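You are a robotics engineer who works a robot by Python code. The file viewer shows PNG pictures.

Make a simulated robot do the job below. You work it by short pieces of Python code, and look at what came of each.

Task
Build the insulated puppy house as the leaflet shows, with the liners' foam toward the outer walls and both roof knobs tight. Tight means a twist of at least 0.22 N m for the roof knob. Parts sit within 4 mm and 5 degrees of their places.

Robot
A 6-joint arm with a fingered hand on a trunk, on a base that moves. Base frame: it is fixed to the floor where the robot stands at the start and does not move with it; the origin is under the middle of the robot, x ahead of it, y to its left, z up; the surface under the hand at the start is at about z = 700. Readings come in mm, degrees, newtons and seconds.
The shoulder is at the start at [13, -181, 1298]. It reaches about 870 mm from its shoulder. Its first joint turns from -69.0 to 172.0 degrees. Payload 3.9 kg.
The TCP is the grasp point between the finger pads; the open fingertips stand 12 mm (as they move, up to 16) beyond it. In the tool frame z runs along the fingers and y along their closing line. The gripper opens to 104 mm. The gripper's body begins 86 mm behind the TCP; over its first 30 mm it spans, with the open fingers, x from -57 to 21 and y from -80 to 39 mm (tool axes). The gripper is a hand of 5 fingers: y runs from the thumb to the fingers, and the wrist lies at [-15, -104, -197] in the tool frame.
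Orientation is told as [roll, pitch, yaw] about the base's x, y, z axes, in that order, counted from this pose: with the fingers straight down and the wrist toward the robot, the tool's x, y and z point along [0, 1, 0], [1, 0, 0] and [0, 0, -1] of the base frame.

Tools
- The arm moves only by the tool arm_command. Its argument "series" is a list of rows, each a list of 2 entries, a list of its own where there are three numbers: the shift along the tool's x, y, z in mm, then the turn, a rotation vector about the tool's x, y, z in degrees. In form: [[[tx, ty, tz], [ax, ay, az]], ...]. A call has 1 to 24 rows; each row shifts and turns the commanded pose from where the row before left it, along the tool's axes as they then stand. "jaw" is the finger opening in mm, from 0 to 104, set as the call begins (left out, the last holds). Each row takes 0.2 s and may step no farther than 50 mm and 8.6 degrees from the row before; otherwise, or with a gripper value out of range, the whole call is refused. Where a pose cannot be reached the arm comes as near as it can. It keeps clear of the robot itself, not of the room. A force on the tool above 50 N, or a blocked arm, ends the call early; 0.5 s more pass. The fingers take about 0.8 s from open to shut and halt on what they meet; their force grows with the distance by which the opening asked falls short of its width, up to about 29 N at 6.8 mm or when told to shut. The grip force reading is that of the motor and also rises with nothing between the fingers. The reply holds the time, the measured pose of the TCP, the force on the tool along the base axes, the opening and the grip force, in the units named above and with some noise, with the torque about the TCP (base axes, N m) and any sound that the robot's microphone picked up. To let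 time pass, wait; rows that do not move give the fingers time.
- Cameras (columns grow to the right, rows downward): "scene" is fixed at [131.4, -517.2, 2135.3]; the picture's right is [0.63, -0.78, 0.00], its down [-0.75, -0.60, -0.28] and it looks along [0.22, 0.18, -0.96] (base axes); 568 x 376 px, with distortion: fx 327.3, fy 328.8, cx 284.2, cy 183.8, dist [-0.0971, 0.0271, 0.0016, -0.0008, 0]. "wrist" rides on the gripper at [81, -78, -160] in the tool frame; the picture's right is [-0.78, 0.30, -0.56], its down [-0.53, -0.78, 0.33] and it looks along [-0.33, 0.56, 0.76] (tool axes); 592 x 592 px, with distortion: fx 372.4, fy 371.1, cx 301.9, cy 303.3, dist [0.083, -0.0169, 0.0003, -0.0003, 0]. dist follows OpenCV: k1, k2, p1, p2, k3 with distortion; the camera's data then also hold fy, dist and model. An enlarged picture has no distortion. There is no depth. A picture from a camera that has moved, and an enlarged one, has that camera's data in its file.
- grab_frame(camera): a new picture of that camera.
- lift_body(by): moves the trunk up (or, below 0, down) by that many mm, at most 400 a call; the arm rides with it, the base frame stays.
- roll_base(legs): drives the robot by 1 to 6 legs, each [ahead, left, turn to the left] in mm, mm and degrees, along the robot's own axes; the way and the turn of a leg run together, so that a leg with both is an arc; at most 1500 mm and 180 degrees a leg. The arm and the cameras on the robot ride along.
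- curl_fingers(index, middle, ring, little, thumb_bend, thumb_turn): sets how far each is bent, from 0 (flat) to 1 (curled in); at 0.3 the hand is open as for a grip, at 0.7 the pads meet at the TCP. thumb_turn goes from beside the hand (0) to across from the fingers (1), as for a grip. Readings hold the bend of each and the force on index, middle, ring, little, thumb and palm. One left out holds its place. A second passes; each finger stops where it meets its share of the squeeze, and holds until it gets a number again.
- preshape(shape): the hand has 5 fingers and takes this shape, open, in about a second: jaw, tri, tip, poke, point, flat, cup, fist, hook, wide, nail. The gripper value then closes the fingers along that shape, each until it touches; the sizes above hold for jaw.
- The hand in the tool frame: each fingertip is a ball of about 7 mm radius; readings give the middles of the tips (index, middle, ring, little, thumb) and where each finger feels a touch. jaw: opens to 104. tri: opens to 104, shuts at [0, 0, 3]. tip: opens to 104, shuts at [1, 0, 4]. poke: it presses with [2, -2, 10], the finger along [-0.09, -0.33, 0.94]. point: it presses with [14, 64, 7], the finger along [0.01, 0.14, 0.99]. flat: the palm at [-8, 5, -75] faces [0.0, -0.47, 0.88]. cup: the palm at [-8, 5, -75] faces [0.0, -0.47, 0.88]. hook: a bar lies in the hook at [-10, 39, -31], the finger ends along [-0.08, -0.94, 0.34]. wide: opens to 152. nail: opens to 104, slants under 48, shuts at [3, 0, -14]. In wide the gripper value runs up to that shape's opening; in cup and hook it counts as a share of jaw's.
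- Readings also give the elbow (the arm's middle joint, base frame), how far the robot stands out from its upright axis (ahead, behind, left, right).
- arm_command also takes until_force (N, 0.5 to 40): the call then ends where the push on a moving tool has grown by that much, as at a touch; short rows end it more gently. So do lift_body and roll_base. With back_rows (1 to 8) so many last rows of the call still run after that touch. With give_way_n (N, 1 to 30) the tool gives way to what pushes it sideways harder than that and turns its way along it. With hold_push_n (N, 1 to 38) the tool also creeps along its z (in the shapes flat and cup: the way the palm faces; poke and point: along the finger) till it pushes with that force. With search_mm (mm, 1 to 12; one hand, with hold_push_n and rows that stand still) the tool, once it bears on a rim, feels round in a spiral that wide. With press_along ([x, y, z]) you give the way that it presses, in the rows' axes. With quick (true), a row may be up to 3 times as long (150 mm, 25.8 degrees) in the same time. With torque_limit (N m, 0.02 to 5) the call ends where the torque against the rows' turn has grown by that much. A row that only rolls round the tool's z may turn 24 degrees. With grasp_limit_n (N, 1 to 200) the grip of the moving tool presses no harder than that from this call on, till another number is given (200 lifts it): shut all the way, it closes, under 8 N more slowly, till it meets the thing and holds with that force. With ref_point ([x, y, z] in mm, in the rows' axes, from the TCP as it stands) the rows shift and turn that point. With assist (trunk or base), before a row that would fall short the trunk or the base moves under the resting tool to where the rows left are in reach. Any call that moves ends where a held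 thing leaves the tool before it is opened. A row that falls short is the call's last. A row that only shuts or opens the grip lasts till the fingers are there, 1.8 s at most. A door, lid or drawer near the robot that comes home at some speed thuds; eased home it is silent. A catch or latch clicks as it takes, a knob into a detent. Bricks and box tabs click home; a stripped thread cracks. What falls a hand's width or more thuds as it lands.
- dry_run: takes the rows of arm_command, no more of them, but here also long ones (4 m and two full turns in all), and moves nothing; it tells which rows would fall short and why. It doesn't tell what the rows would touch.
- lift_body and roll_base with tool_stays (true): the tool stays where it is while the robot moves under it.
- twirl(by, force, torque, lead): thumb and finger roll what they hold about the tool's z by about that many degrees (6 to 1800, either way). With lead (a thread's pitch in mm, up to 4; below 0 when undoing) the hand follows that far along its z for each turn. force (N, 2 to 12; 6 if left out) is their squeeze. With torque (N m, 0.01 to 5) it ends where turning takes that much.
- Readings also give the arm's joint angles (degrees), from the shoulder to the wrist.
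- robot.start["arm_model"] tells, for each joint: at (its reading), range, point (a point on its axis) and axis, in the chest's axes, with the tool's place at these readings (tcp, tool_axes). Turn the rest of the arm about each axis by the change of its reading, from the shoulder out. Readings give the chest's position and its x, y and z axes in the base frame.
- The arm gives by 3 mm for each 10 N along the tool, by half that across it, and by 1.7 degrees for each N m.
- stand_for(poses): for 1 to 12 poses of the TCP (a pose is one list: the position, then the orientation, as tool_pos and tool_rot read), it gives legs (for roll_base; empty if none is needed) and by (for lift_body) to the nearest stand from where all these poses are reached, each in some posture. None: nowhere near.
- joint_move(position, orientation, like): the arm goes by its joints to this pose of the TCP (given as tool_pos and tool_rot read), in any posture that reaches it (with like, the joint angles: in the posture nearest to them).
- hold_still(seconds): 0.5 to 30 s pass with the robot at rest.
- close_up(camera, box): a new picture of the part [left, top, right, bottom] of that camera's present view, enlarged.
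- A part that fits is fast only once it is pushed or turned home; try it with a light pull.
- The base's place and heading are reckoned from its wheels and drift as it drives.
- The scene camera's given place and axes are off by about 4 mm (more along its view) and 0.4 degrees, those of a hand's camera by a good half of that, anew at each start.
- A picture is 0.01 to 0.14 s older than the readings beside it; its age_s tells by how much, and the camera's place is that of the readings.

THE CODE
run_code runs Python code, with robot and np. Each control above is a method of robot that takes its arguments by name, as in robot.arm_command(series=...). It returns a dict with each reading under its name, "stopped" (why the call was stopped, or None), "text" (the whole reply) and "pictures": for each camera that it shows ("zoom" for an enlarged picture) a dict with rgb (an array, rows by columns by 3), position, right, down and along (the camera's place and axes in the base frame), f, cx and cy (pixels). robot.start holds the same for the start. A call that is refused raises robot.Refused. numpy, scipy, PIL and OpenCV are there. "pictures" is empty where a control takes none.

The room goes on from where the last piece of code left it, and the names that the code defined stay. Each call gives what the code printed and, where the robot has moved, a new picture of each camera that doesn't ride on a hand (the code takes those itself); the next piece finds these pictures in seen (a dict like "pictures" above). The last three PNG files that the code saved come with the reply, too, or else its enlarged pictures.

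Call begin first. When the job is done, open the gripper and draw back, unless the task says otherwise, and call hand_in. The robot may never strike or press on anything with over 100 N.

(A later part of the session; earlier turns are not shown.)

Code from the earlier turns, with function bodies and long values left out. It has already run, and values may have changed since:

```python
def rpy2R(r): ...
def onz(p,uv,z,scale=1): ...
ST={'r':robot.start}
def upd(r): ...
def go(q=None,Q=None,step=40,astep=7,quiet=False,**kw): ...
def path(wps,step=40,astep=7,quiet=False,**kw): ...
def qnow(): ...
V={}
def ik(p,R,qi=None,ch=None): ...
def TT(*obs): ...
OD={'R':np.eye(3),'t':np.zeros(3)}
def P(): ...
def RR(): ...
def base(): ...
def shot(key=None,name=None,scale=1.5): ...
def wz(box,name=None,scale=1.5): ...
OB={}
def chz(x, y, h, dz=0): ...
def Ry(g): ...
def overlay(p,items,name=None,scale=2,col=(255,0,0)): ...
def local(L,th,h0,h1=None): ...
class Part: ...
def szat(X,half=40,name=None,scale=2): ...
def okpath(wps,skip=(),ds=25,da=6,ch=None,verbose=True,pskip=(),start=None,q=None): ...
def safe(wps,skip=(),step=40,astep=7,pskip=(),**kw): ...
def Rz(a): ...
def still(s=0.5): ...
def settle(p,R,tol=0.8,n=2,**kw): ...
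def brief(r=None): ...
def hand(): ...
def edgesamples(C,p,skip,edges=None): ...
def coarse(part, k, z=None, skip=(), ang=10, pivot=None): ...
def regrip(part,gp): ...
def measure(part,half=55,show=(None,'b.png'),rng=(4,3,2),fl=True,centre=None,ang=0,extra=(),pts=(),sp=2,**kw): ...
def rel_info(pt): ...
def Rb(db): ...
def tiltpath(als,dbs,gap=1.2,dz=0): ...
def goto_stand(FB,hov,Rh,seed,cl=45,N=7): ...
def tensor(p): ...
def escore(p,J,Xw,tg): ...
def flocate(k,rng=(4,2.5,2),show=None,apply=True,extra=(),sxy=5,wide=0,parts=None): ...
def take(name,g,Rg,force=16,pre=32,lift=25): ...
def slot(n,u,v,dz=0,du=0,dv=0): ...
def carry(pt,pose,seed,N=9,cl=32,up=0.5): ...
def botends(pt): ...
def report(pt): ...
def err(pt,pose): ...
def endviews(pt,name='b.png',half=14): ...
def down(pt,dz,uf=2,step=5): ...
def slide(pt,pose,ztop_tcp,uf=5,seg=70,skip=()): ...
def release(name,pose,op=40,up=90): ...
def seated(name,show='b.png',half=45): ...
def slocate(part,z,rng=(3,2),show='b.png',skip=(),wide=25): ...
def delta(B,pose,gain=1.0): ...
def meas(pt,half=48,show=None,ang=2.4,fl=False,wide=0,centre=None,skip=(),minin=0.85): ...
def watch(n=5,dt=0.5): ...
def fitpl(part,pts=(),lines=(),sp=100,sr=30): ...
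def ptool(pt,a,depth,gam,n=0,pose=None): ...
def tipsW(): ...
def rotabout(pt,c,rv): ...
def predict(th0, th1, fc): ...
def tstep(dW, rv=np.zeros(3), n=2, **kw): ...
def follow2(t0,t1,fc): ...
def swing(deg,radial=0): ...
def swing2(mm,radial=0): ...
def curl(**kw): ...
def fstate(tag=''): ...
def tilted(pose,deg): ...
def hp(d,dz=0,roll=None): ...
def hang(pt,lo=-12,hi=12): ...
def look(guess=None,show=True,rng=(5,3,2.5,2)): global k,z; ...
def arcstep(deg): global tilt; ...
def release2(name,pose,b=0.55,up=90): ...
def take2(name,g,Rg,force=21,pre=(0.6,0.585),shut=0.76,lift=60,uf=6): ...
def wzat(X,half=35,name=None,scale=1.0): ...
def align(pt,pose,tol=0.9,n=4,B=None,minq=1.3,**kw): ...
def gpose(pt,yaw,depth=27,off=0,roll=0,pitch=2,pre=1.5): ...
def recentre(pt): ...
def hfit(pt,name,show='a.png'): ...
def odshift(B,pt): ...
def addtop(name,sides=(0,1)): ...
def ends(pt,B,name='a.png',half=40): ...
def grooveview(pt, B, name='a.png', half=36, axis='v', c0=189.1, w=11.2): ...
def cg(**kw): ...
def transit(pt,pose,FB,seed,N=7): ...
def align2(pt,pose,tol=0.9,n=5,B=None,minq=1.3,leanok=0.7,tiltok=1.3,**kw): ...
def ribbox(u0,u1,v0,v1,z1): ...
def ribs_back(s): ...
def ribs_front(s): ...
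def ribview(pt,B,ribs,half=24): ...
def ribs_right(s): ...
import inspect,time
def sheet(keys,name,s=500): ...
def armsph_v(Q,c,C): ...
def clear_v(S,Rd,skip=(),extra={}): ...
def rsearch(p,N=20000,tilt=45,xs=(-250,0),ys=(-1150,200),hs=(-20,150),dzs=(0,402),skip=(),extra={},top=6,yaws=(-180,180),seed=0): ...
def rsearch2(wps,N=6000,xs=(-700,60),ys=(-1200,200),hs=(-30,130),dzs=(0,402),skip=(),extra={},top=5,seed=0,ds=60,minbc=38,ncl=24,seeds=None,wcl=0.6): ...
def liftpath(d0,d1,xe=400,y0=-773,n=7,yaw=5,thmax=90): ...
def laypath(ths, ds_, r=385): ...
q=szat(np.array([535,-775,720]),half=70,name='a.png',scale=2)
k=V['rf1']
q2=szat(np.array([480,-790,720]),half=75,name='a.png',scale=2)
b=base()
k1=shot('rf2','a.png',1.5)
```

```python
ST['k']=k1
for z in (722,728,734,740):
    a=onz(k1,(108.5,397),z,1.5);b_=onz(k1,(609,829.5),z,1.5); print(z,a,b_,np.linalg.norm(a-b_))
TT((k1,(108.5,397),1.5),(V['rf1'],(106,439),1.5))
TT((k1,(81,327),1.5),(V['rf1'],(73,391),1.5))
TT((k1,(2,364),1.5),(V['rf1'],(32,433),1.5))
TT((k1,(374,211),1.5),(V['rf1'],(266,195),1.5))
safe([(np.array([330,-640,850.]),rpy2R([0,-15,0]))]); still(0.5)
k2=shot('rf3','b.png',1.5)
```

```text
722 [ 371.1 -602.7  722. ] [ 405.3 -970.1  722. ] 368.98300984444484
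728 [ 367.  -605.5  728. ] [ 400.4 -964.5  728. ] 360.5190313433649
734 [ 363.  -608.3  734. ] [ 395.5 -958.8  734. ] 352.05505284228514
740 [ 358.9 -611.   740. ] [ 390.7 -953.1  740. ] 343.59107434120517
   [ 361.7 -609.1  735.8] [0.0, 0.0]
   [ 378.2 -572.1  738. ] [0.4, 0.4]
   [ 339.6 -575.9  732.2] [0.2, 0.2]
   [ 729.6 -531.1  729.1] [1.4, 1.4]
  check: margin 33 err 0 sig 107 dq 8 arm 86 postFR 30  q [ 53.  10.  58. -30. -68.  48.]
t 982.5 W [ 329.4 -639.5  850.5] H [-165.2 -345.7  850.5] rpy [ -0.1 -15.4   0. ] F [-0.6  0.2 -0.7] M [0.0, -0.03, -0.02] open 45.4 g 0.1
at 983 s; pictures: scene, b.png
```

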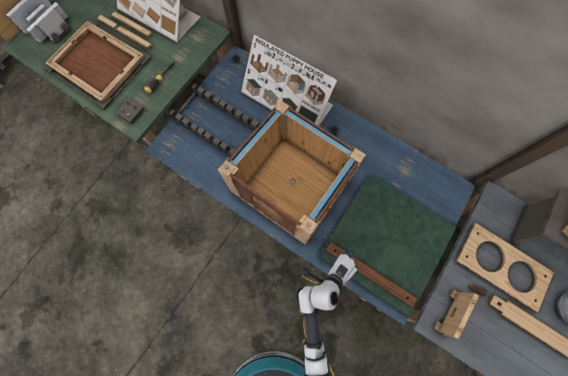

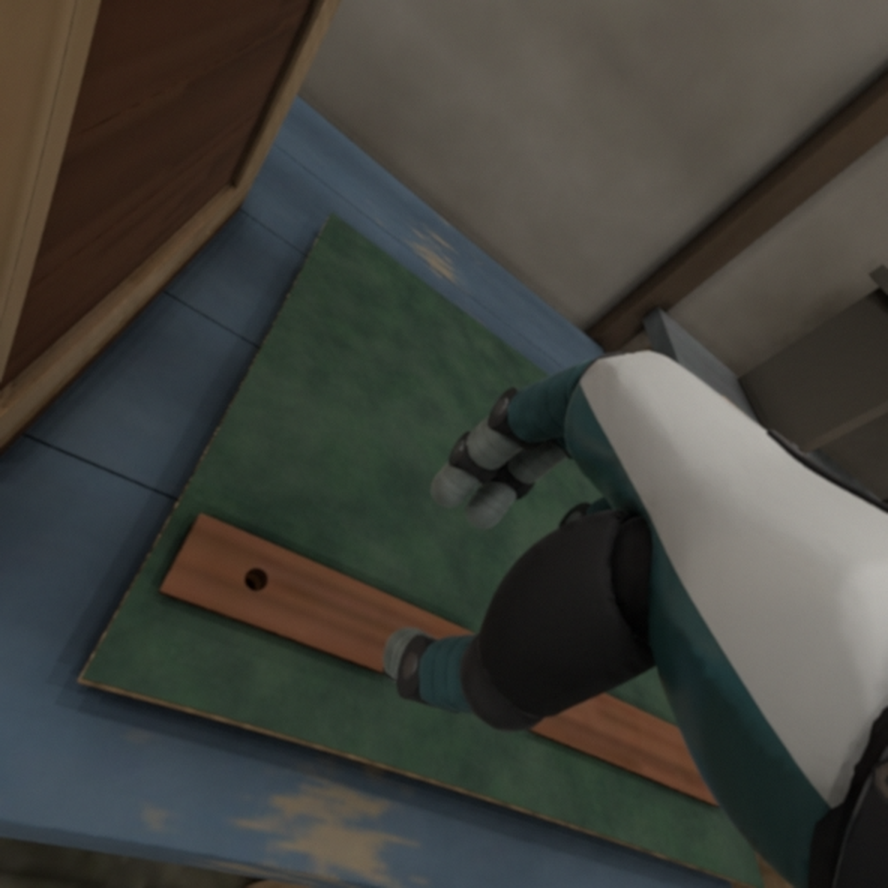

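```python
X=TT((k2,(256,579),1.5),(k1,(108.5,397),1.5)); TT((k2,(200,514),1.5),(k1,(81,327),1.5)); TT((k2,(160,591),1.5),(k1,(2,364),1.5))
for z in (726,728): print(z,onz(k2,(81,680),z,1.5),onz(k2,(333,214),z,1.5))
hs=onz(q,(264,412),734.5,2); print(hs,onz(q,(647,666),734.5,2))
OD['t']=OD['t']+np.r_[(hs-X)[:2],0]
cs={n:onz(pp,uv,727,2) for n,pp,uv in [('FL',q2,(224,378)),('FL1',q,(177,441)),('FR',q2,(668,676)),('BL',q,(441,21)),('BR',q,(904,297))]}; print(cs)
print(np.linalg.norm(cs['FL1']-cs['BL']),np.linalg.norm(cs['FR']-cs['BR']),np.linalg.norm(cs['BL']-cs['BR']),np.linalg.norm(cs['FL1']-cs['FR']))
ST['k']=k2; z=wz([30,420,110,500],'a.png',1.5); z2=wz([130,345,210,425],'b.png',1.5)
```

```text
[ 362.8 -608.4  734.3] [0.1, 0.1]
   [ 379.1 -570.9  736.2] [0.0, 0.0]
   [ 340.7 -574.8  730.3] [0.2, 0.2]
726 [ 300.2 -568.7  726. ] [ 739.  -529.5  726. ]
728 [ 299.5 -568.6  728. ] [ 734.9 -529.7  728. ]
[ 355.2 -609.8  734.5] [ 384.7 -960.9  734.5]
{'FL': array([ 292.3, -571.2,  727. ]), 'FL1': array([ 292.8, -568.4,  727. ]), 'FR': array([  329.7, -1009.6,   727. ]), 'BL': array([ 726.9, -531.7,  727. ]), 'BR': array([ 768.2, -972.9,  727. ])}
435.59177195351623 439.9564270358747 443.0940529461718 442.7787260133752
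at 983 s; pictures: a.png, b.png
```

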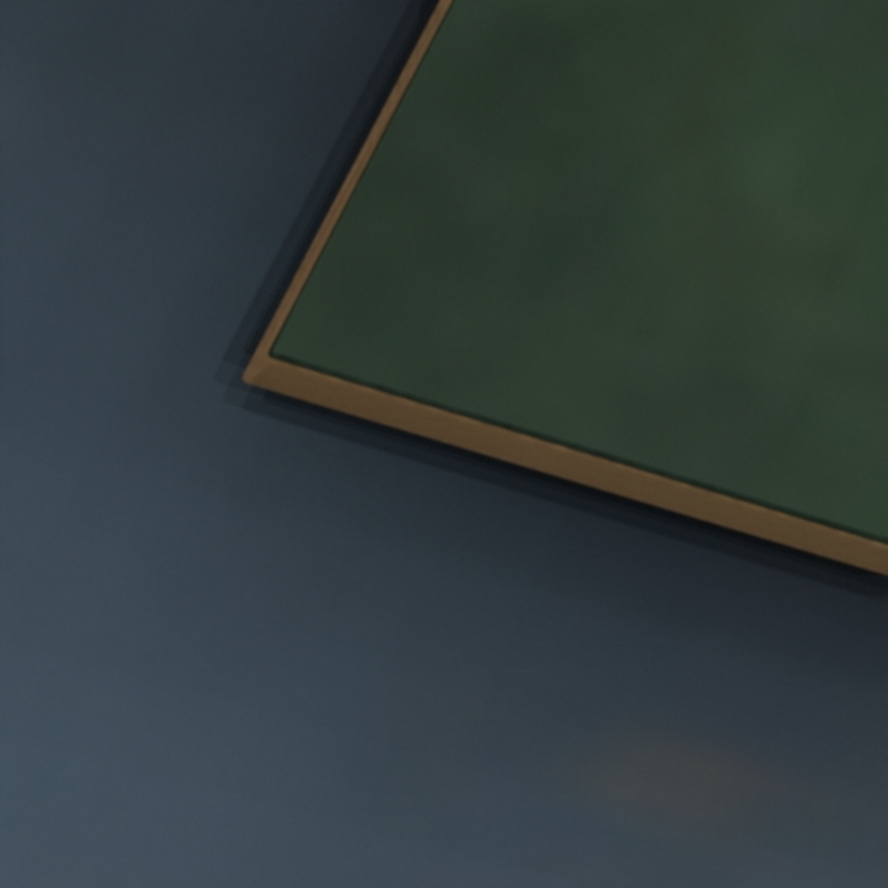

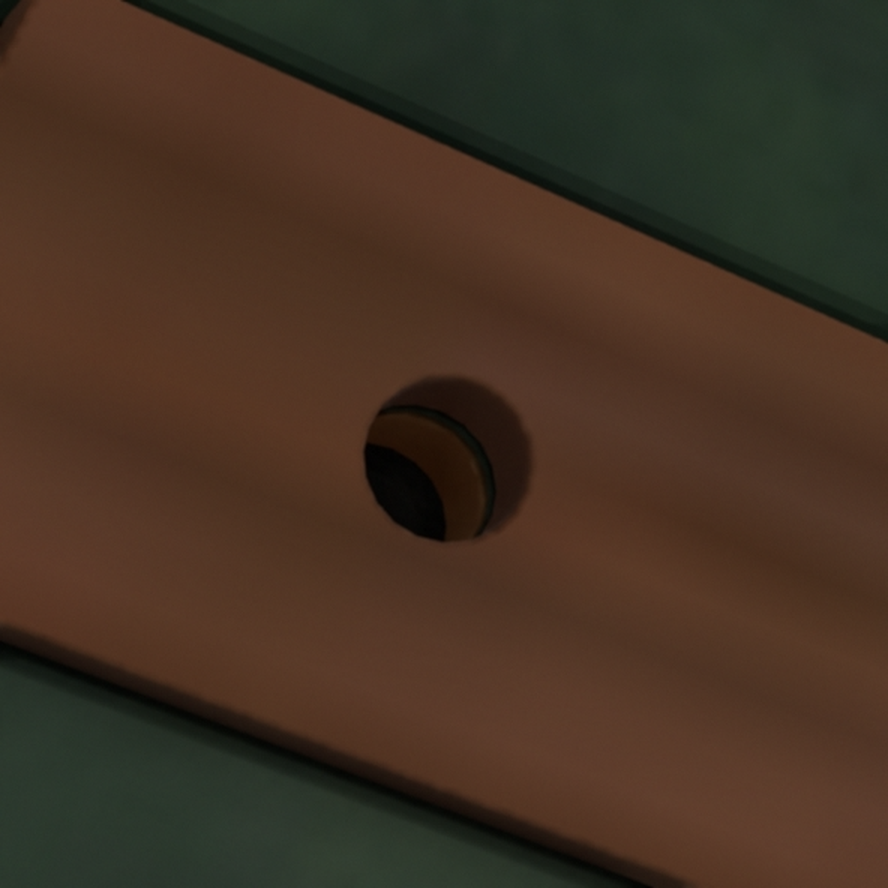

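```python
RL,RW=437.,444.
def roofpart(E,yaw,el=0):
    # E: middle of the front edge, in the plate's middle plane; el: elevation of the front
    R=Rz(yaw)@Ry(el)@np.array([[0,0,-1],[-1,0,0],[0,1,0.]]); return Part(local(RW,7,RL),R,np.array(E,float)-R[:,2]*RL)
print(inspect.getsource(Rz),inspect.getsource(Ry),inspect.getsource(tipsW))
ROOF=roofpart([311.2,-789,723.5],4.85); print(ROOF.c())
OB['roof']=(np.array([529,-770.5,713.5]),Rz(4.85),np.array([218.5,222,13.5]))
upd(robot.preshape(shape='poke')); print(ST['r']['fingertips'],ST['r']['bend'])
ru=Rz(4.85)[:,0]; Rp=rpy2R([0,-12,5])
tgt=np.array([389.4,-782.4,0])+ru*16
safe([(tgt+[0,0,800],Rp),(tgt+[0,0,762],Rp)]); still(0.5); print(tipsW())
k=shot('d0','a.png',1.5); overlay(k,[ROOF.c()],'a.png',1.5)
```

```text
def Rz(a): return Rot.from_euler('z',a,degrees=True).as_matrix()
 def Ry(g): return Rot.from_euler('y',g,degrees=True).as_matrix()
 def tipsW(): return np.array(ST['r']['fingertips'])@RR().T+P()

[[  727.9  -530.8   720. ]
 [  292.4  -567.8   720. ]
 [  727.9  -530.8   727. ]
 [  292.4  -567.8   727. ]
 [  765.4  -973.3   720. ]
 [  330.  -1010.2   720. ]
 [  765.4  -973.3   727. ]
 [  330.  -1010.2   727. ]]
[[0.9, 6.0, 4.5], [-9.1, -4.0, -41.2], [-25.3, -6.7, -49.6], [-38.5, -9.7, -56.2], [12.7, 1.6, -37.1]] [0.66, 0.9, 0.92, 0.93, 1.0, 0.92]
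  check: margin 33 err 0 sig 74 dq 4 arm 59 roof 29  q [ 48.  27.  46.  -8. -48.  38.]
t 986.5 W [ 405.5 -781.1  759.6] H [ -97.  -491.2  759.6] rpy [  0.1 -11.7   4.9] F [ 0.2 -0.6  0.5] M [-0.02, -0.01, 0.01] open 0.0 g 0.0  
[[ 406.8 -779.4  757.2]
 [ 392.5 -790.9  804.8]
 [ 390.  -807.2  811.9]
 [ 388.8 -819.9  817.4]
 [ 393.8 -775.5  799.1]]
at 987 s; pictures: scene, a.png
```

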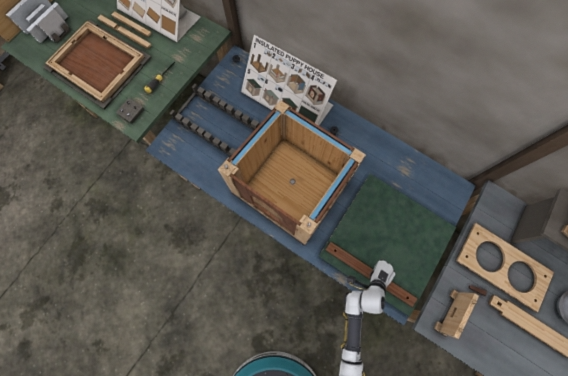

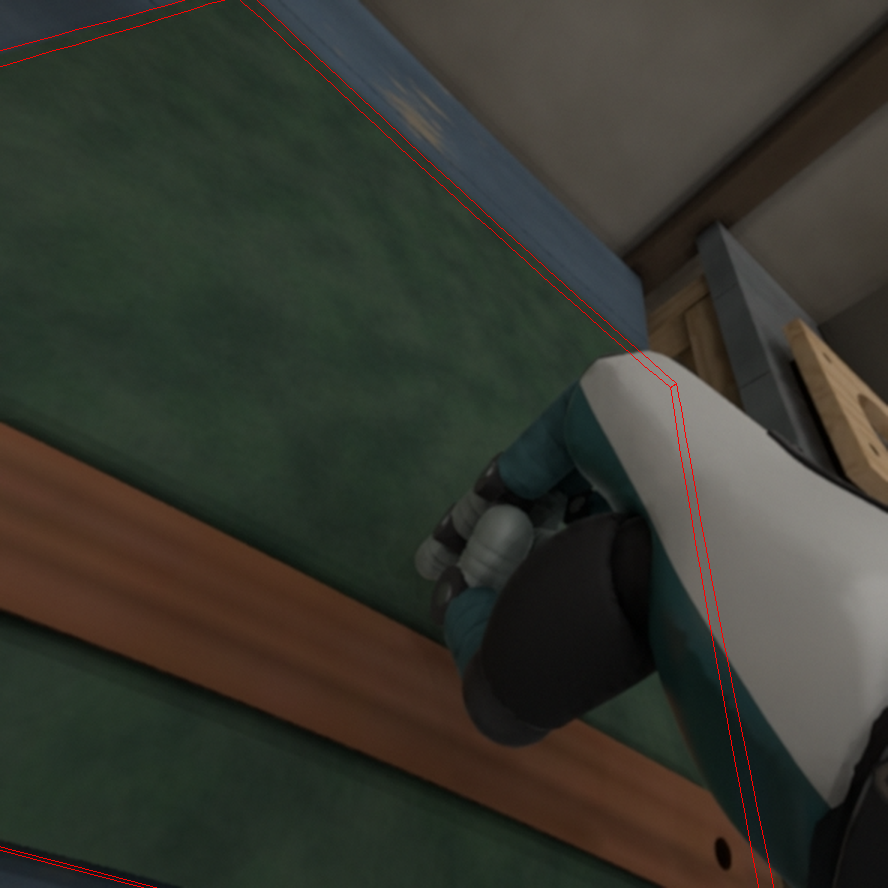

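```python
r=go(P()+[0,0,-32],RR(),step=5,until_force=2.5); still(0.5); brief(); print(tipsW()[0])
zt=tipsW()[0][2]
```

```text
t 989.0 W [ 406.1 -779.9  737.6] H [ -96.3 -490.1  737.6] rpy [  0.1 -11.7   4.9] F [ 0.2 -0.1  0.2] M [0.0, -0.01, -0.05] open 0.0 g 0.0 STOP: stopped in row 7: the force on the tool changed by as much as was asked; the commanded pose now lies on the row's line, as far along as the tool got
t 989.5 W [ 405.8 -780.3  737.5] H [ -96.6 -490.5  737.5] rpy [  0.  -11.7   4.9] F [-1.  -0.3  0. ] M [-0.01, 0.01, 0.01] open 0.0 g 0.0  
   !! mean force: [0.06, -0.13, 0.23]
[ 406.9 -778.7  735.1]
at 989 s; pictures: scene
```

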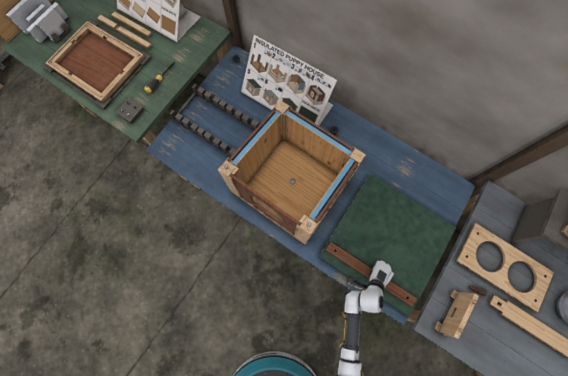

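```python
dirn=-Rz(4.0)[:,0]
for i in range(3):
    r=tstep(dirn*15+[0,0,-0.3 if i==0 else 0],n=3); print(P(),r['mean force'],r['bend'][0],tipsW()[0])
k=shot('d1','a.png',1.5)
q2=szat(np.array([480,-790,720]),half=75,name='b.png',scale=2)
```

```text
H [-111.5 -492.5  736.7] F(H) [2.6 0.3 1. ] ff [4.0, 0.1, 0.1, 0.0, 0.0, 0.0] 
[ 391.  -783.1  736.7] [3.68, 0.77, 0.67] 0.7 [ 395.6 -781.   733.5]
  H [-124.7 -492.2  736.8] F(H) [ 3.9 -0.4  1. ] ff [3.6, 0.1, 0.1, 0.0, 0.0, 0.0] 
[ 377.9 -783.6  736.8] [3.59, 0.31, 0.46] 0.71 [ 377.7 -781.3  733.8]
  H [-141.2 -491.8  736.8] F(H) [ 3.8 -1.2  0.3] ff [3.7, 0.0, 0.1, 0.0, 0.0, 0.0] 
[ 361.4 -784.1  736.8] [3.25, 0.19, 0.3] 0.71 [ 361.2 -781.8  733.8]
at 993 s; pictures: scene, a.png, b.png
```

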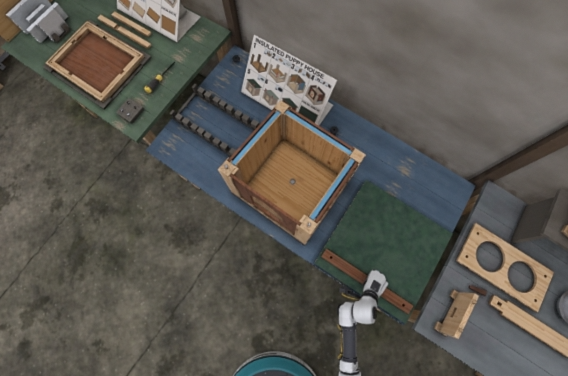

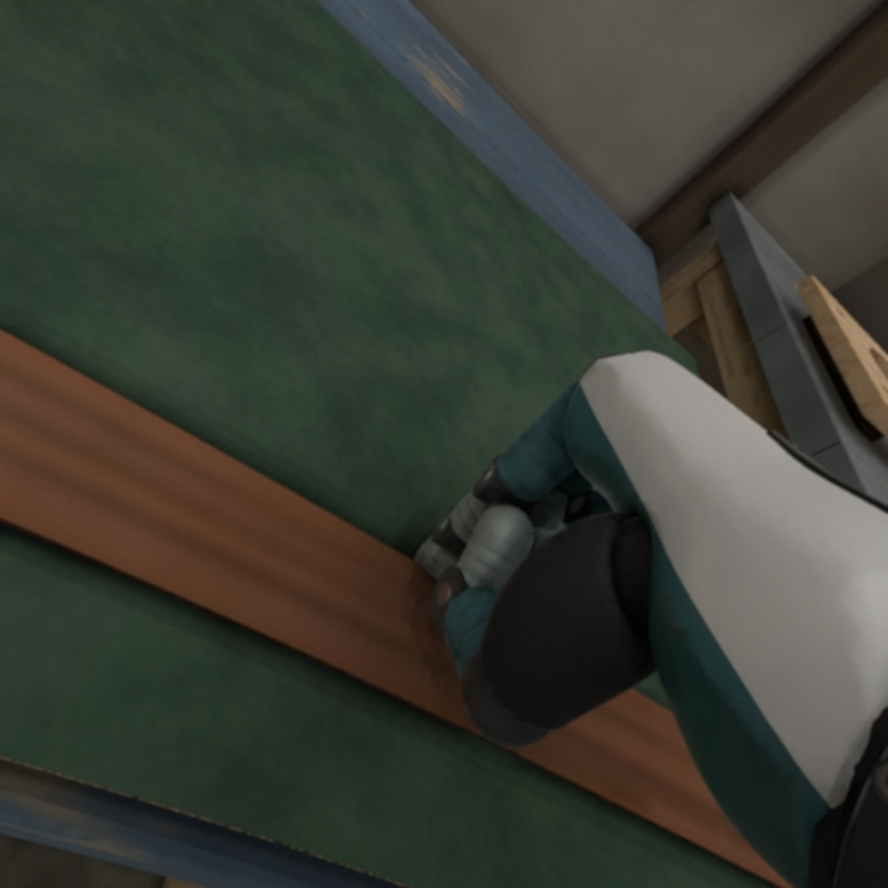

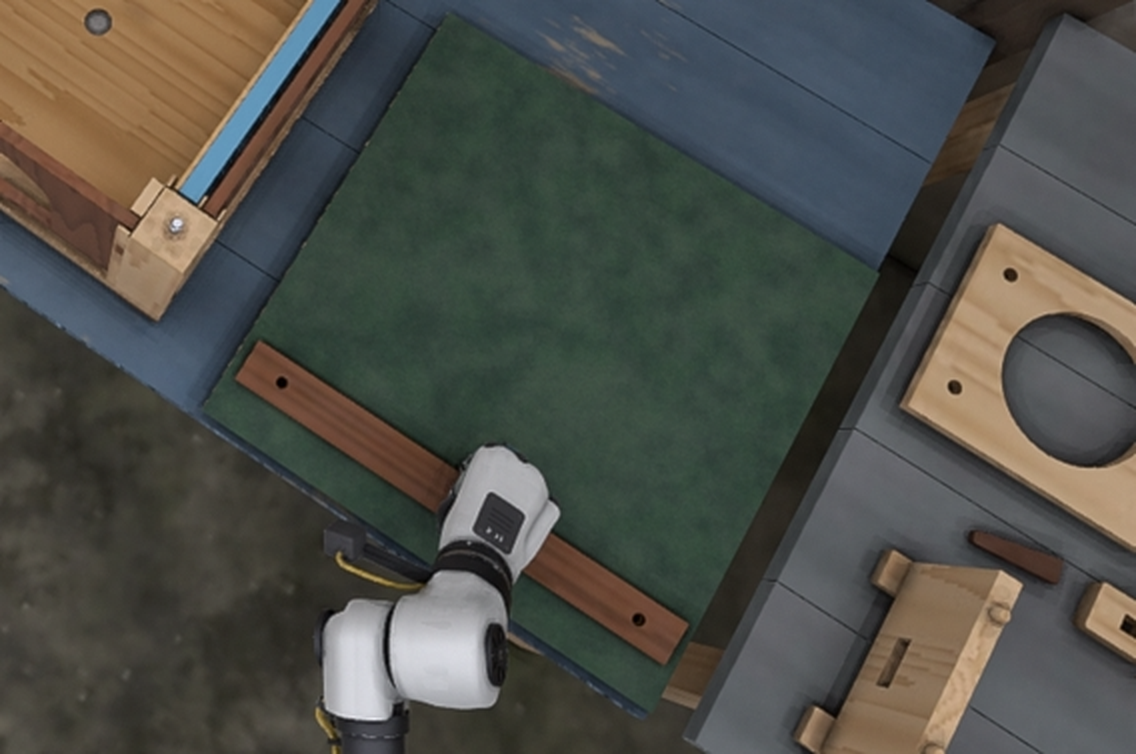

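```python
dirn=-Rz(2.0)[:,0]
r=tstep(dirn*55,n=7); print(P(),r['mean force'],tipsW()[0])
tstep(-dirn*5,n=1); tstep([0,0,50],n=2)
safe([(np.array([250,-760,850.]),rpy2R([0,-20,10]))]); upd(robot.preshape(shape='jaw'))
k=shot('d2','a.png',1.5)
q2=szat(np.array([440,-790,720]),half=75,name='b.png',scale=2)
```

```text
H [-195.3 -490.7  738.4] F(H) [ 3.5 -0.4 -0.5] ff [4.1, 0.0, 0.0, 0.0, 0.1, 0.0] 
[ 307.3 -785.9  738.4] [3.34, 0.03, -0.2] [ 307.1 -783.6  735.4]
  H [-192.5 -490.4  737.7] F(H) [-0.9  0.3 -0.6] ff [0.0, 0.0, 0.1, 0.0, 0.0, 0.0] 
  H [-193.2 -489.9  786.8] F(H) [-0.4  1.  -0.4] ff [0.0, 0.0, 0.1, 0.1, 0.0, 0.0] 
  check: margin 40 err 0 sig 133 dq 6 arm 97 roof 29  q [ 22.  24. 103. -13. -75.  42.]
t 999.3 W [ 251.9 -761.2  849.3] H [-249.3 -463.   849.3] rpy [  0.1 -20.   10.3] F [ 0.1 -0.4  0.6] M [-0.03, 0.01, 0.0] open 0.0 g 0.0
at 1000 s; pictures: scene, a.png, b.png
```

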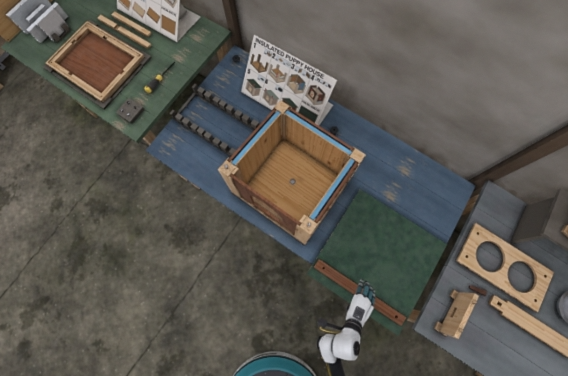

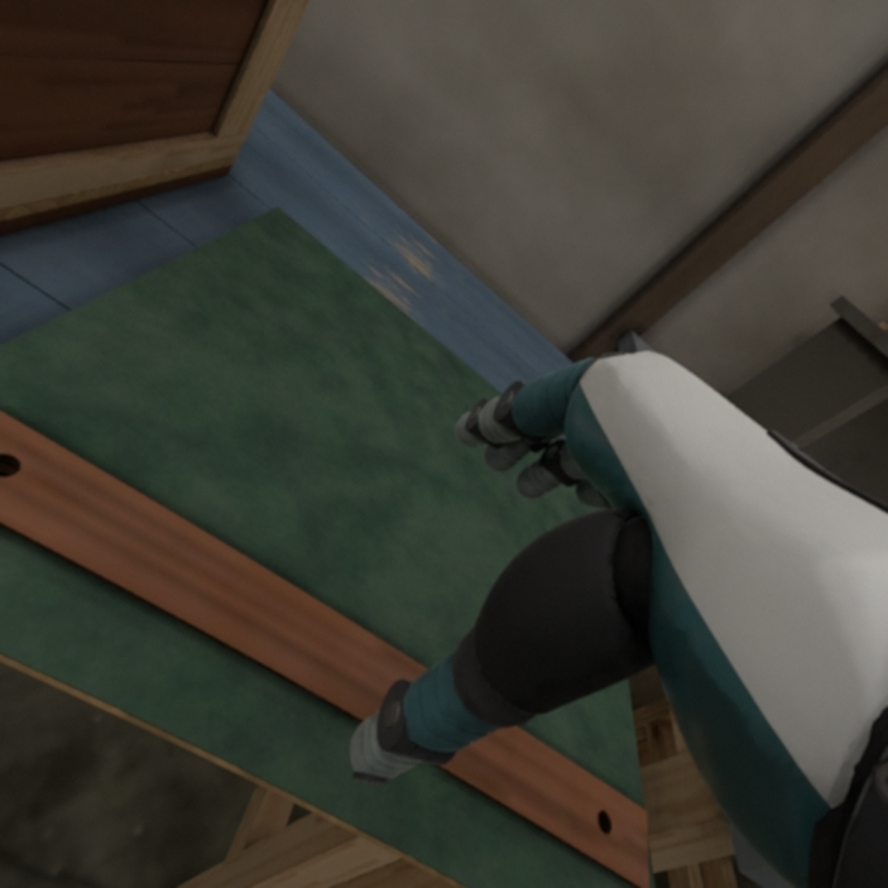

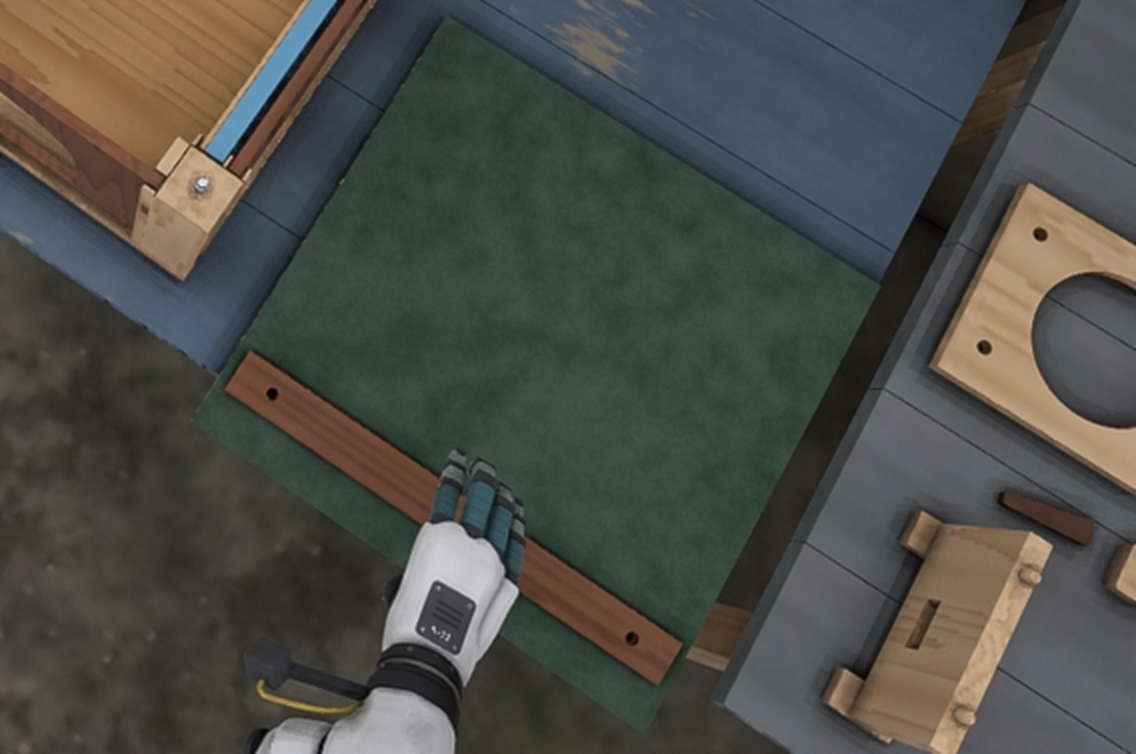

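```python
a=onz(q2,(272,393),734.5,2);b_=onz(q2,(631,638),734.5,2); print(a,b_)
print(onz(k,(7,465),734.5,1.5),onz(k,(604,821),734.5,1.5))
yaw=np.degrees(np.arctan2(b_[0]-a[0],a[1]-b_[1])); ru=Rz(yaw)[:,0]; E=(a+b_)/2-ru*59; E[2]=723.5
print('hole to front edge', ((np.array([355.2,-609.8,0])+[384.7,-960.9,0])/2-[311.2,-789,0])@Rz(4.85)[:,:2], yaw,E)
ROOF=roofpart(E,yaw); OB['roof']=(E+ru*218.5-[0,0,10],Rz(yaw),np.array([218.5,222,13.5]))
cg(index=0.45,middle=0.45,ring=0.97,little=0.97,thumb_bend=0.42,thumb_turn=1); print(ST['r']['fingertips'])
Rg=rpy2R([0,-70,yaw])
safe([(E-ru*70+[0,0,70],rpy2R([0,-45,yaw])),(E-ru*60+[0,0,0],Rg)]); still(0.5)
k=shot('g0','a.png',1.5); overlay(k,[ROOF.c()],'b.png',1.5)
```

```text
[ 266.5 -614.2  734.5] [ 294.8 -965.   734.5]
[ 267.4 -616.4  734.5] [ 297.2 -963.6  734.5]
hole to front edge [58.8 -1.3] 4.618752800295057 [ 221.8 -794.4  723.5]
  curl [0.32, 0.39, 0.42, 0.44, 0.36, 0.98] ff [0.1, 0.0, 0.0, 0.0, 0.0, 0.0] open 94.8 F [-0.2 -0.3  0. ]  []
[[6.1, 54.9, 4.1], [-10.5, 45.8, 4.8], [-31.1, 42.3, 3.2], [-47.3, 44.2, -12.3], [-1.2, -53.7, 2.4]]
  check: margin 35 err 0 sig 122 dq 13 arm 90 roof 32  q [  -2.   14.   71. -117.  -59.  137.]
t 1003.8 W [ 160.3 -799.1  725.6] H [-342.7 -495.8  725.6] rpy [  0.3 -70.1   4.3] F [-1.   0.3  0.6] M [0.03, 0.05, -0.03] open 87.3 g 0.0
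at 1004 s; pictures: scene, a.png, b.png
```

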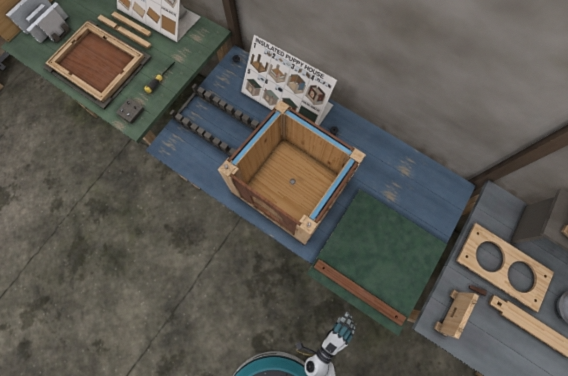

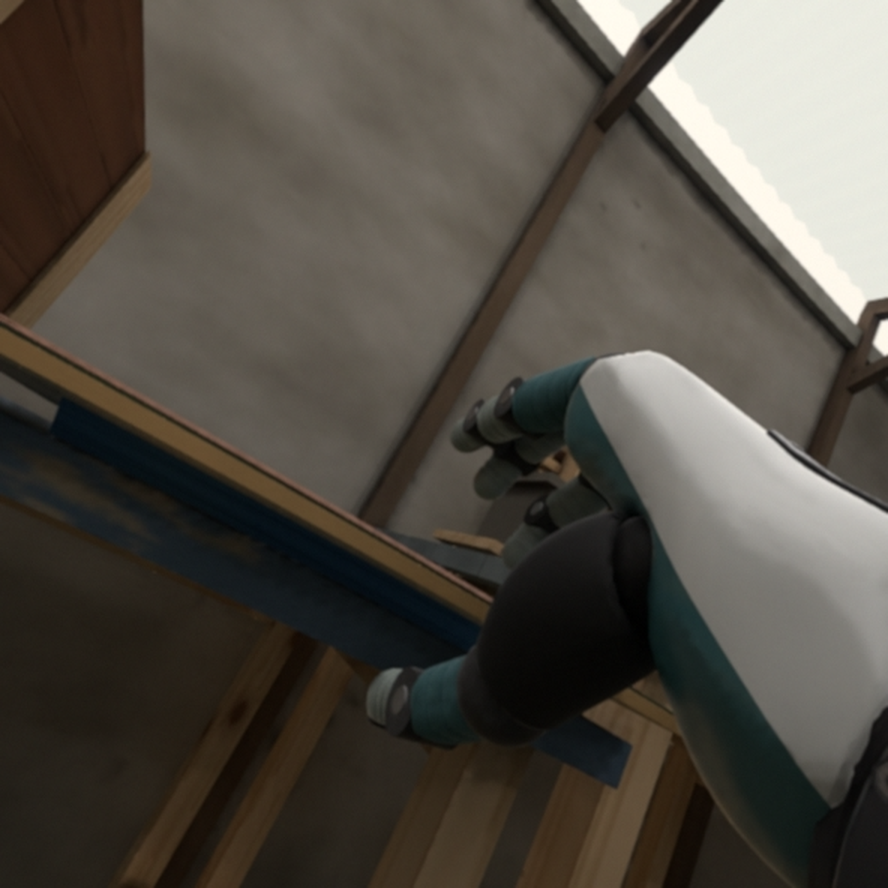

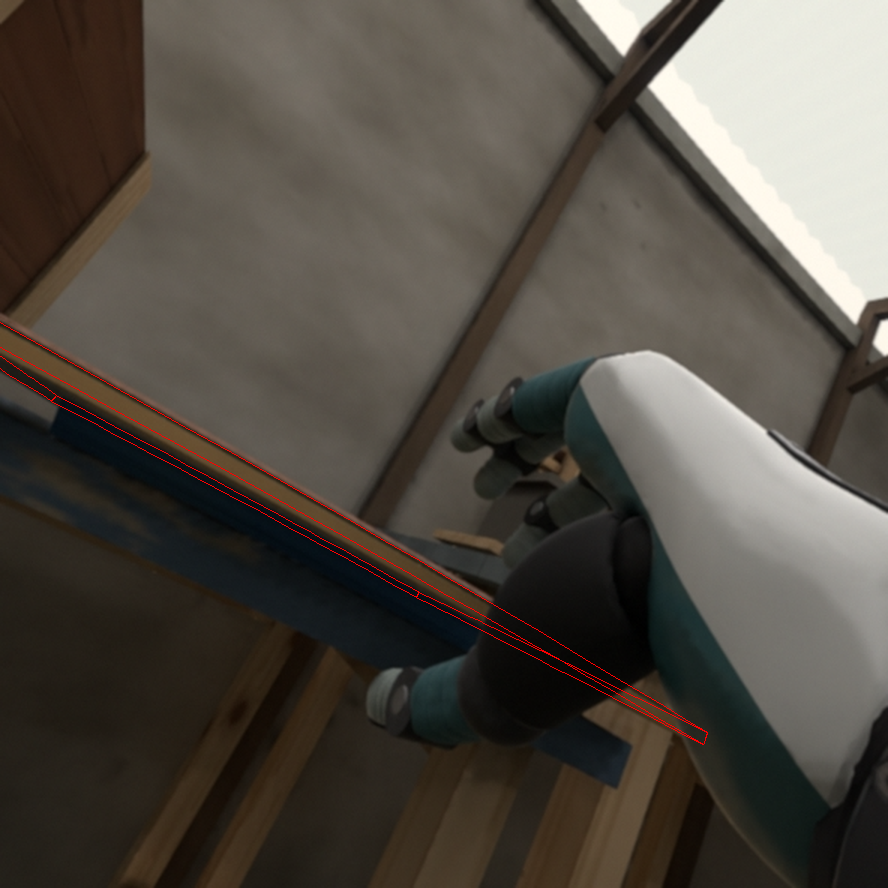

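```python
upd(robot.arm_command(series=[[[0,0,0],[0,0,0]]],grasp_limit_n=200))
cg(index=0.52,middle=0.52,ring=0.97,little=0.97,thumb_bend=0.52,thumb_turn=1); still(0.6); print(ST['r']['fingertips'],ST['r']['bend'])
pc=E+ru*25+[0,0,-0.5]
g=pc-Rg@np.array([-3.5,3,3.5]); print(g)
safe([(g-ru*40,Rg)],skip=('roof',),step=20); settle(g-ru*40,Rg)
safe([(g,Rg)],skip=('roof',),step=10,until_force=3); still(0.5); brief(); print(tipsW(), (tipsW()-E)@Rz(yaw))
k=shot('g1','a.png',1.5); overlay(k,[ROOF.c()],'b.png',1.5)
```

```text
curl [0.52, 0.52, 0.92, 0.85, 0.52, 1.0] ff [0.0, 0.1, 0.0, 0.1, 0.0, 0.1] open 46.9 F [ 0.6  0.1 -0.2]  []
[[6.1, 29.7, 4.5], [-10.4, 30.3, 4.7], [-23.9, -16.1, -53.9], [-32.7, -18.6, -44.0], [0.3, -30.2, 2.7]] [0.52, 0.52, 0.95, 0.88, 0.52, 1.0]
[ 242.2 -789.2  721.4]
  check: margin 32 err 0 sig 122 dq 4 arm 111 table 32  q [   4.   17.   64. -117.  -58.  140.]
t 1008.1 W [ 202.  -791.7  720.9] H [-300.8 -490.7  720.9] rpy [ -0.7 -70.2   5.2] F [-0.2  0.6 -0.5] M [0.0, 0.01, 0.0] open 46.9 g 0.0  
  check: margin 28 err 0 sig 108 dq 4 arm 76 table 29  q [  10.   19.   56. -118.  -56.  144.]
t 1011.3 W [ 242.2 -790.7  721.6] H [-260.6 -491.9  721.6] rpy [ -0.7 -70.    5.2] F [0.  0.3 0.1] M [0.01, 0.02, -0.02] open 46.9 g 0.1  
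t 1011.8 W [ 242.3 -790.6  721.7] H [-260.4 -491.8  721.7] rpy [ -0.7 -70.    5.2] F [0.  0.3 0.3] M [0.0, 0.01, 0.01] open 46.9 g 0.0  
   !! mean force: [-0.1, -0.07, 0.23]
[[ 256.1 -783.3  748. ]
 [ 257.8 -799.7  748.6]
 [ 185.4 -820.3  730.2]
 [ 183.2 -830.1  731.8]
 [ 234.5 -791.1  692.4]] [[ 35.1   8.3  24.5]
 [ 35.5  -8.2  25.1]
 [-38.4 -22.9   6.7]
 [-41.4 -32.5   8.3]
 [ 12.9   2.3 -31.1]]
at 1012 s; pictures: scene, a.png, b.png
```

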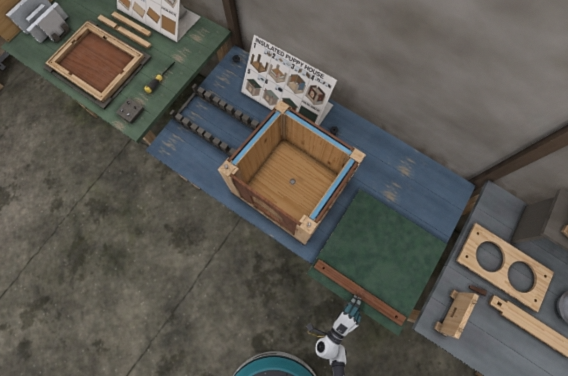

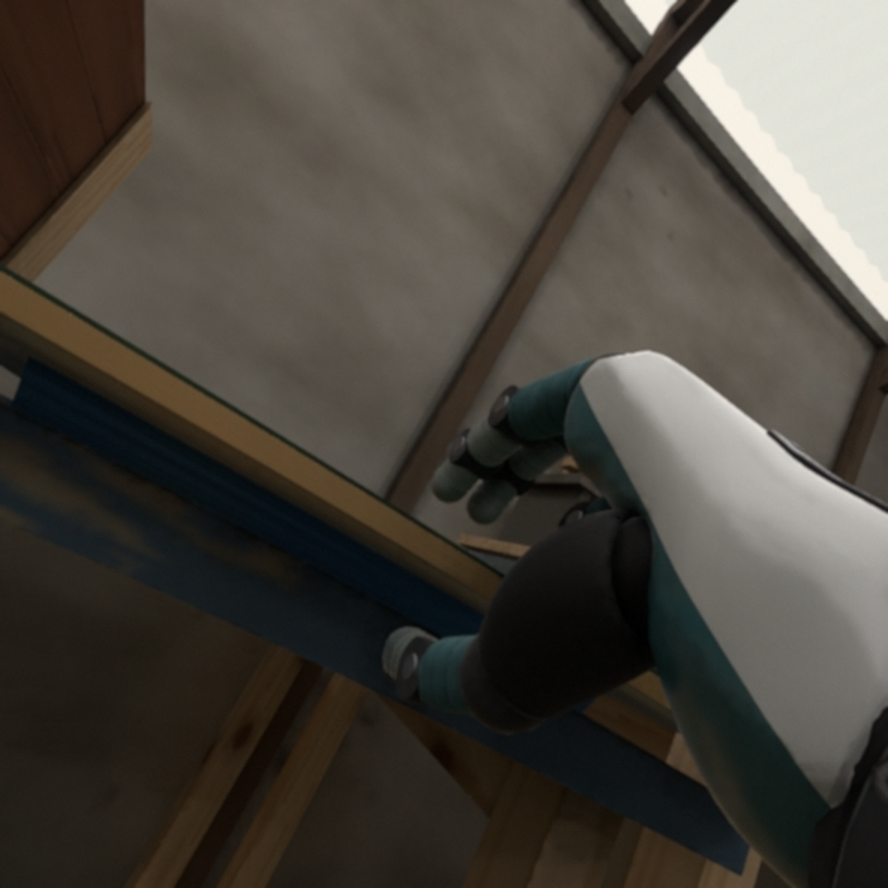

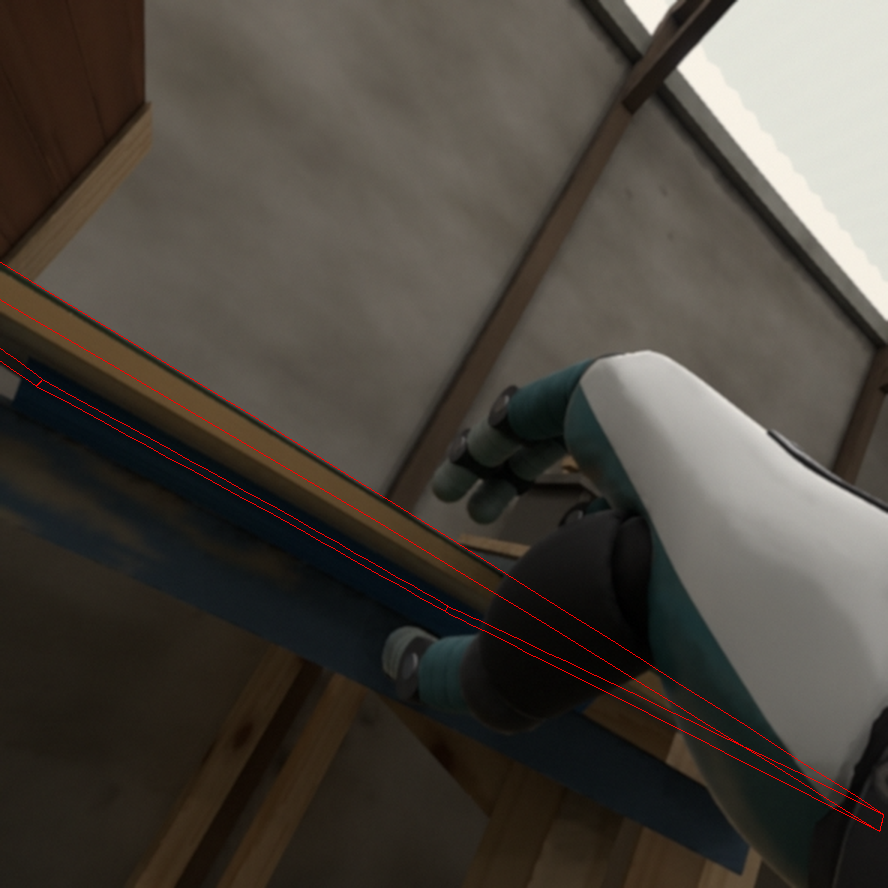

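```python
cg(index=0.615,middle=0.615,thumb_bend=0.62); print((tipsW()-E)@Rz(yaw))
cg(index=0.8,middle=0.8,thumb_bend=0.8); still(0.8); hand(); brief(); print((tipsW()-E)@Rz(yaw))
print(ST['r']['text'])
k=shot('g2','a.png',1.5)
```

```text
curl [0.61, 0.61, 0.97, 0.97, 0.62, 1.0] ff [0.0, 0.1, 0.1, 0.0, 0.0, 0.1] open 22.3 F [ 0.7 -0.4 -0.4]  []
[[ 30.5   8.4  14.6]
 [ 31.1  -9.2  14.6]
 [-38.5 -22.9   6.7]
 [-41.5 -32.5   8.3]
 [ 17.2   2.5 -21. ]]
  curl [0.69, 0.69, 0.97, 0.97, 0.69, 1.0] ff [10.6, 11.6, 0.0, 0.1, 24.4, 0.0] open 5.0 F [ 1.  -0.1  0. ]  []
  open 5.0 g 23.0 ff [10.7, 10.9, 0.1, 0.1, 24.4, 0.0] touch [[6.6, 7.5, 4.4], [-13.5, 7.8, 7.5], None, None, [1.0, -3.7, -0.6]]
t 1014.5 W [ 242.3 -790.8  721.2] H [-260.5 -492.   721.2] rpy [ -1.4 -70.5   5.8] F [ 0.4 -0.3  0.2] M [-0.05, -0.23, 0.02] open 5.0 g 23.0  
   !! mean force: [0.32, -0.5, 0.18]
[[ 25.7   8.8   7.2]
 [ 26.1  -9.5   7.5]
 [-38.5 -23.    5.8]
 [-41.5 -32.6   7.4]
 [ 20.1   2.5 -10.6]]
time_s: 1014.5
tool_pos: [282.7, -760.7, 721.2]
tool_rot: [-1.4, -70.5, 9.3]
wrist_force: [0.4, -0.3, 0.2]
mean force: [0.32, -0.5, 0.18]
moment: [-0.05, -0.23, 0.02]
opening: 5.0
grasp_force: 23.0
shape: fingers
bend: [0.69, 0.69, 0.97, 0.97, 0.69, 1.0]
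finger forces: [10.7, 10.9, 0.1, 0.1, 24.4, 0.0]
fingertips: [[6.8, 10.7, 1.5], [-11.5, 11.0, 1.9], [-25.1, -12.3, -58.4], [-34.7, -11.9, -61.7], [0.7, -8.0, 2.2]]
touch: [[6.6, 7.5, 4.4], [-13.5, 7.8, 7.5], -, -, [1.0, -3.7, -0.6]]
joint angles: [10.0, 19.0, 0.0, 56.8, -118.5, -56.5, 143.1]
elbow: [-111.7, -1014.9, 825.0]
trunk travel left (down, up): [-244.0, 213.0]
robot x, y, heading: [-395.8, -919.0, 54.2]
stands out: [549.0, 300.0, 295.0, 483.0]
chest position: [-393.5, -918.2, 1138.4]
chest axes: [[0.5825, 0.8039, -0.1206], [-0.8095, 0.5871, 0.0032], [0.0733, 0.0957, 0.9927]]
stops so far: 1
at 1015 s; pictures: scene, a.png
```

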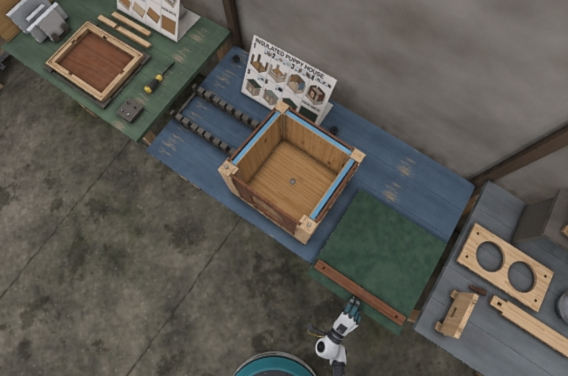

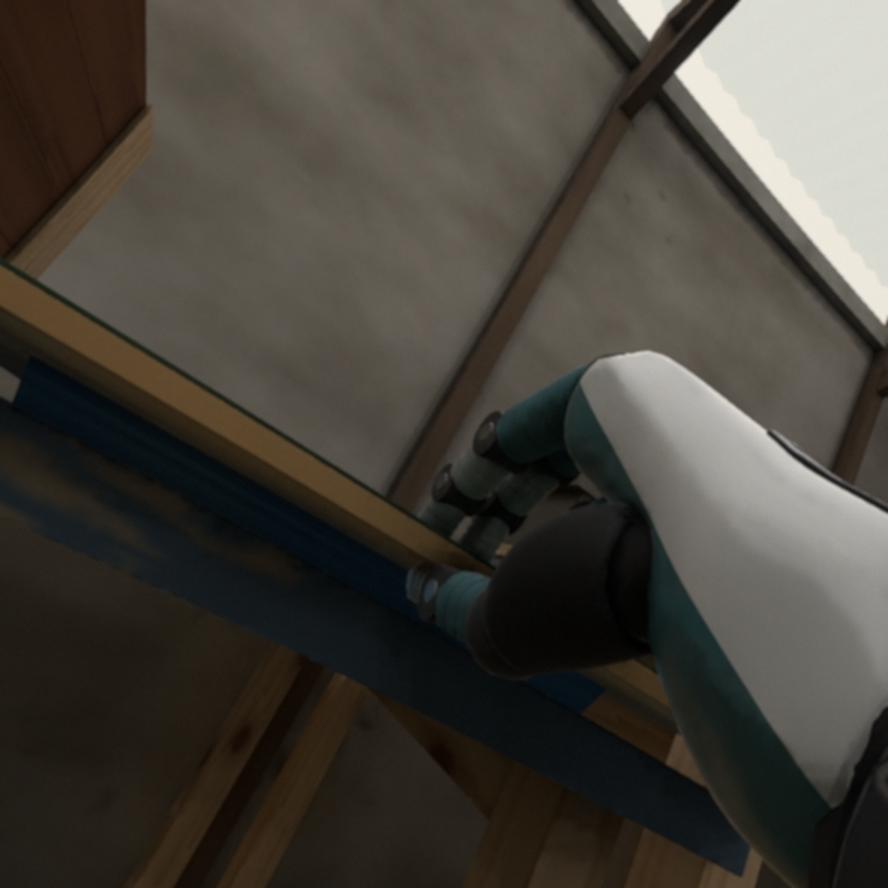

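```python
ROOF=roofpart(E+[0,0,-1.2],yaw); PCT=np.array([-1.5,1.5,2.0])  # pinch point in the tool
pc0=P()+RR()@PCT; print(pc0,(pc0-E)@Rz(yaw))
OB.pop('roof')
def zpin(th):
    t=np.radians(th); return 700+max(414*np.sin(t)+4.3*np.cos(t),352*np.sin(t)+22*np.cos(t))
def lp(th):
    s=np.interp(th,[0,15,30,50,70,90],[0,2,2,25,75,180]); v=np.interp(th,[0,30,90],[0,8,14]); d=np.interp(th,[0,30,60,90],[20,12,4,0])
    R=rpy2R([0,-90+th+d,yaw]); p=pc0+ru*s+Rz(yaw)[:,1]*v; p[2]=zpin(th); return p-R@PCT,R
for th in (3,7,12):
    r=path([lp(th)],step=6,astep=1.5); still(0.5); hand(); print(ST['r']['mean force'],ST['r']['moment'])
k=shot('g3','a.png',1.5)
```

```text
[ 244.8 -792.1  722. ] [23.   0.4 -1.5]
t 1015.7 W [ 244.  -790.   740.6] H [-258.7 -491.3  740.6] rpy [  0.1 -68.    4.5] F [ 1.4 -0.3 -3.1] M [-0.07, -0.18, 0.08] open 4.8 g 22.1  
  open 4.8 g 22.7 ff [10.1, 9.7, 0.0, 0.1, 24.3, 0.0] touch [[6.2, 6.0, 4.6], [-13.8, 7.8, 7.3], None, None, [0.2, -3.8, -1.7]]
[2.48, -0.22, -4.96] [-0.08, -0.2, 0.06]
t 1017.6 W [ 243.6 -788.1  765.8] H [-259.1 -489.4  765.8] rpy [  0.1 -64.9   5. ] F [ 3.   1.  -4.8] M [-0.07, -0.14, 0.02] open 4.6 g 20.9  
  open 4.6 g 20.9 ff [9.8, 8.6, 0.0, 0.0, 23.2, 0.0] touch [[7.0, 6.1, 3.3], [-14.5, 6.9, 7.1], None, None, [1.1, -4.1, 1.1]]
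[2.42, 0.39, -5.46] [-0.05, -0.13, 0.04]
t 1019.6 W [ 244.1 -788.8  792.4] H [-258.5 -490.1  792.4] rpy [  0.2 -61.1   4.2] F [ 1.5 -0.5 -5.8] M [-0.06, -0.11, 0.0] open 4.5 g 20.7  
  open 4.5 g 20.5 ff [9.7, 8.6, 0.0, 0.0, 23.1, 0.0] touch [[7.4, 6.0, 3.6], [-13.8, 7.3, 5.6], None, None, [1.2, -4.1, 0.3]]
[0.98, -0.69, -4.81] [-0.02, -0.12, 0.06]
at 1020 s; pictures: scene, a.png
```

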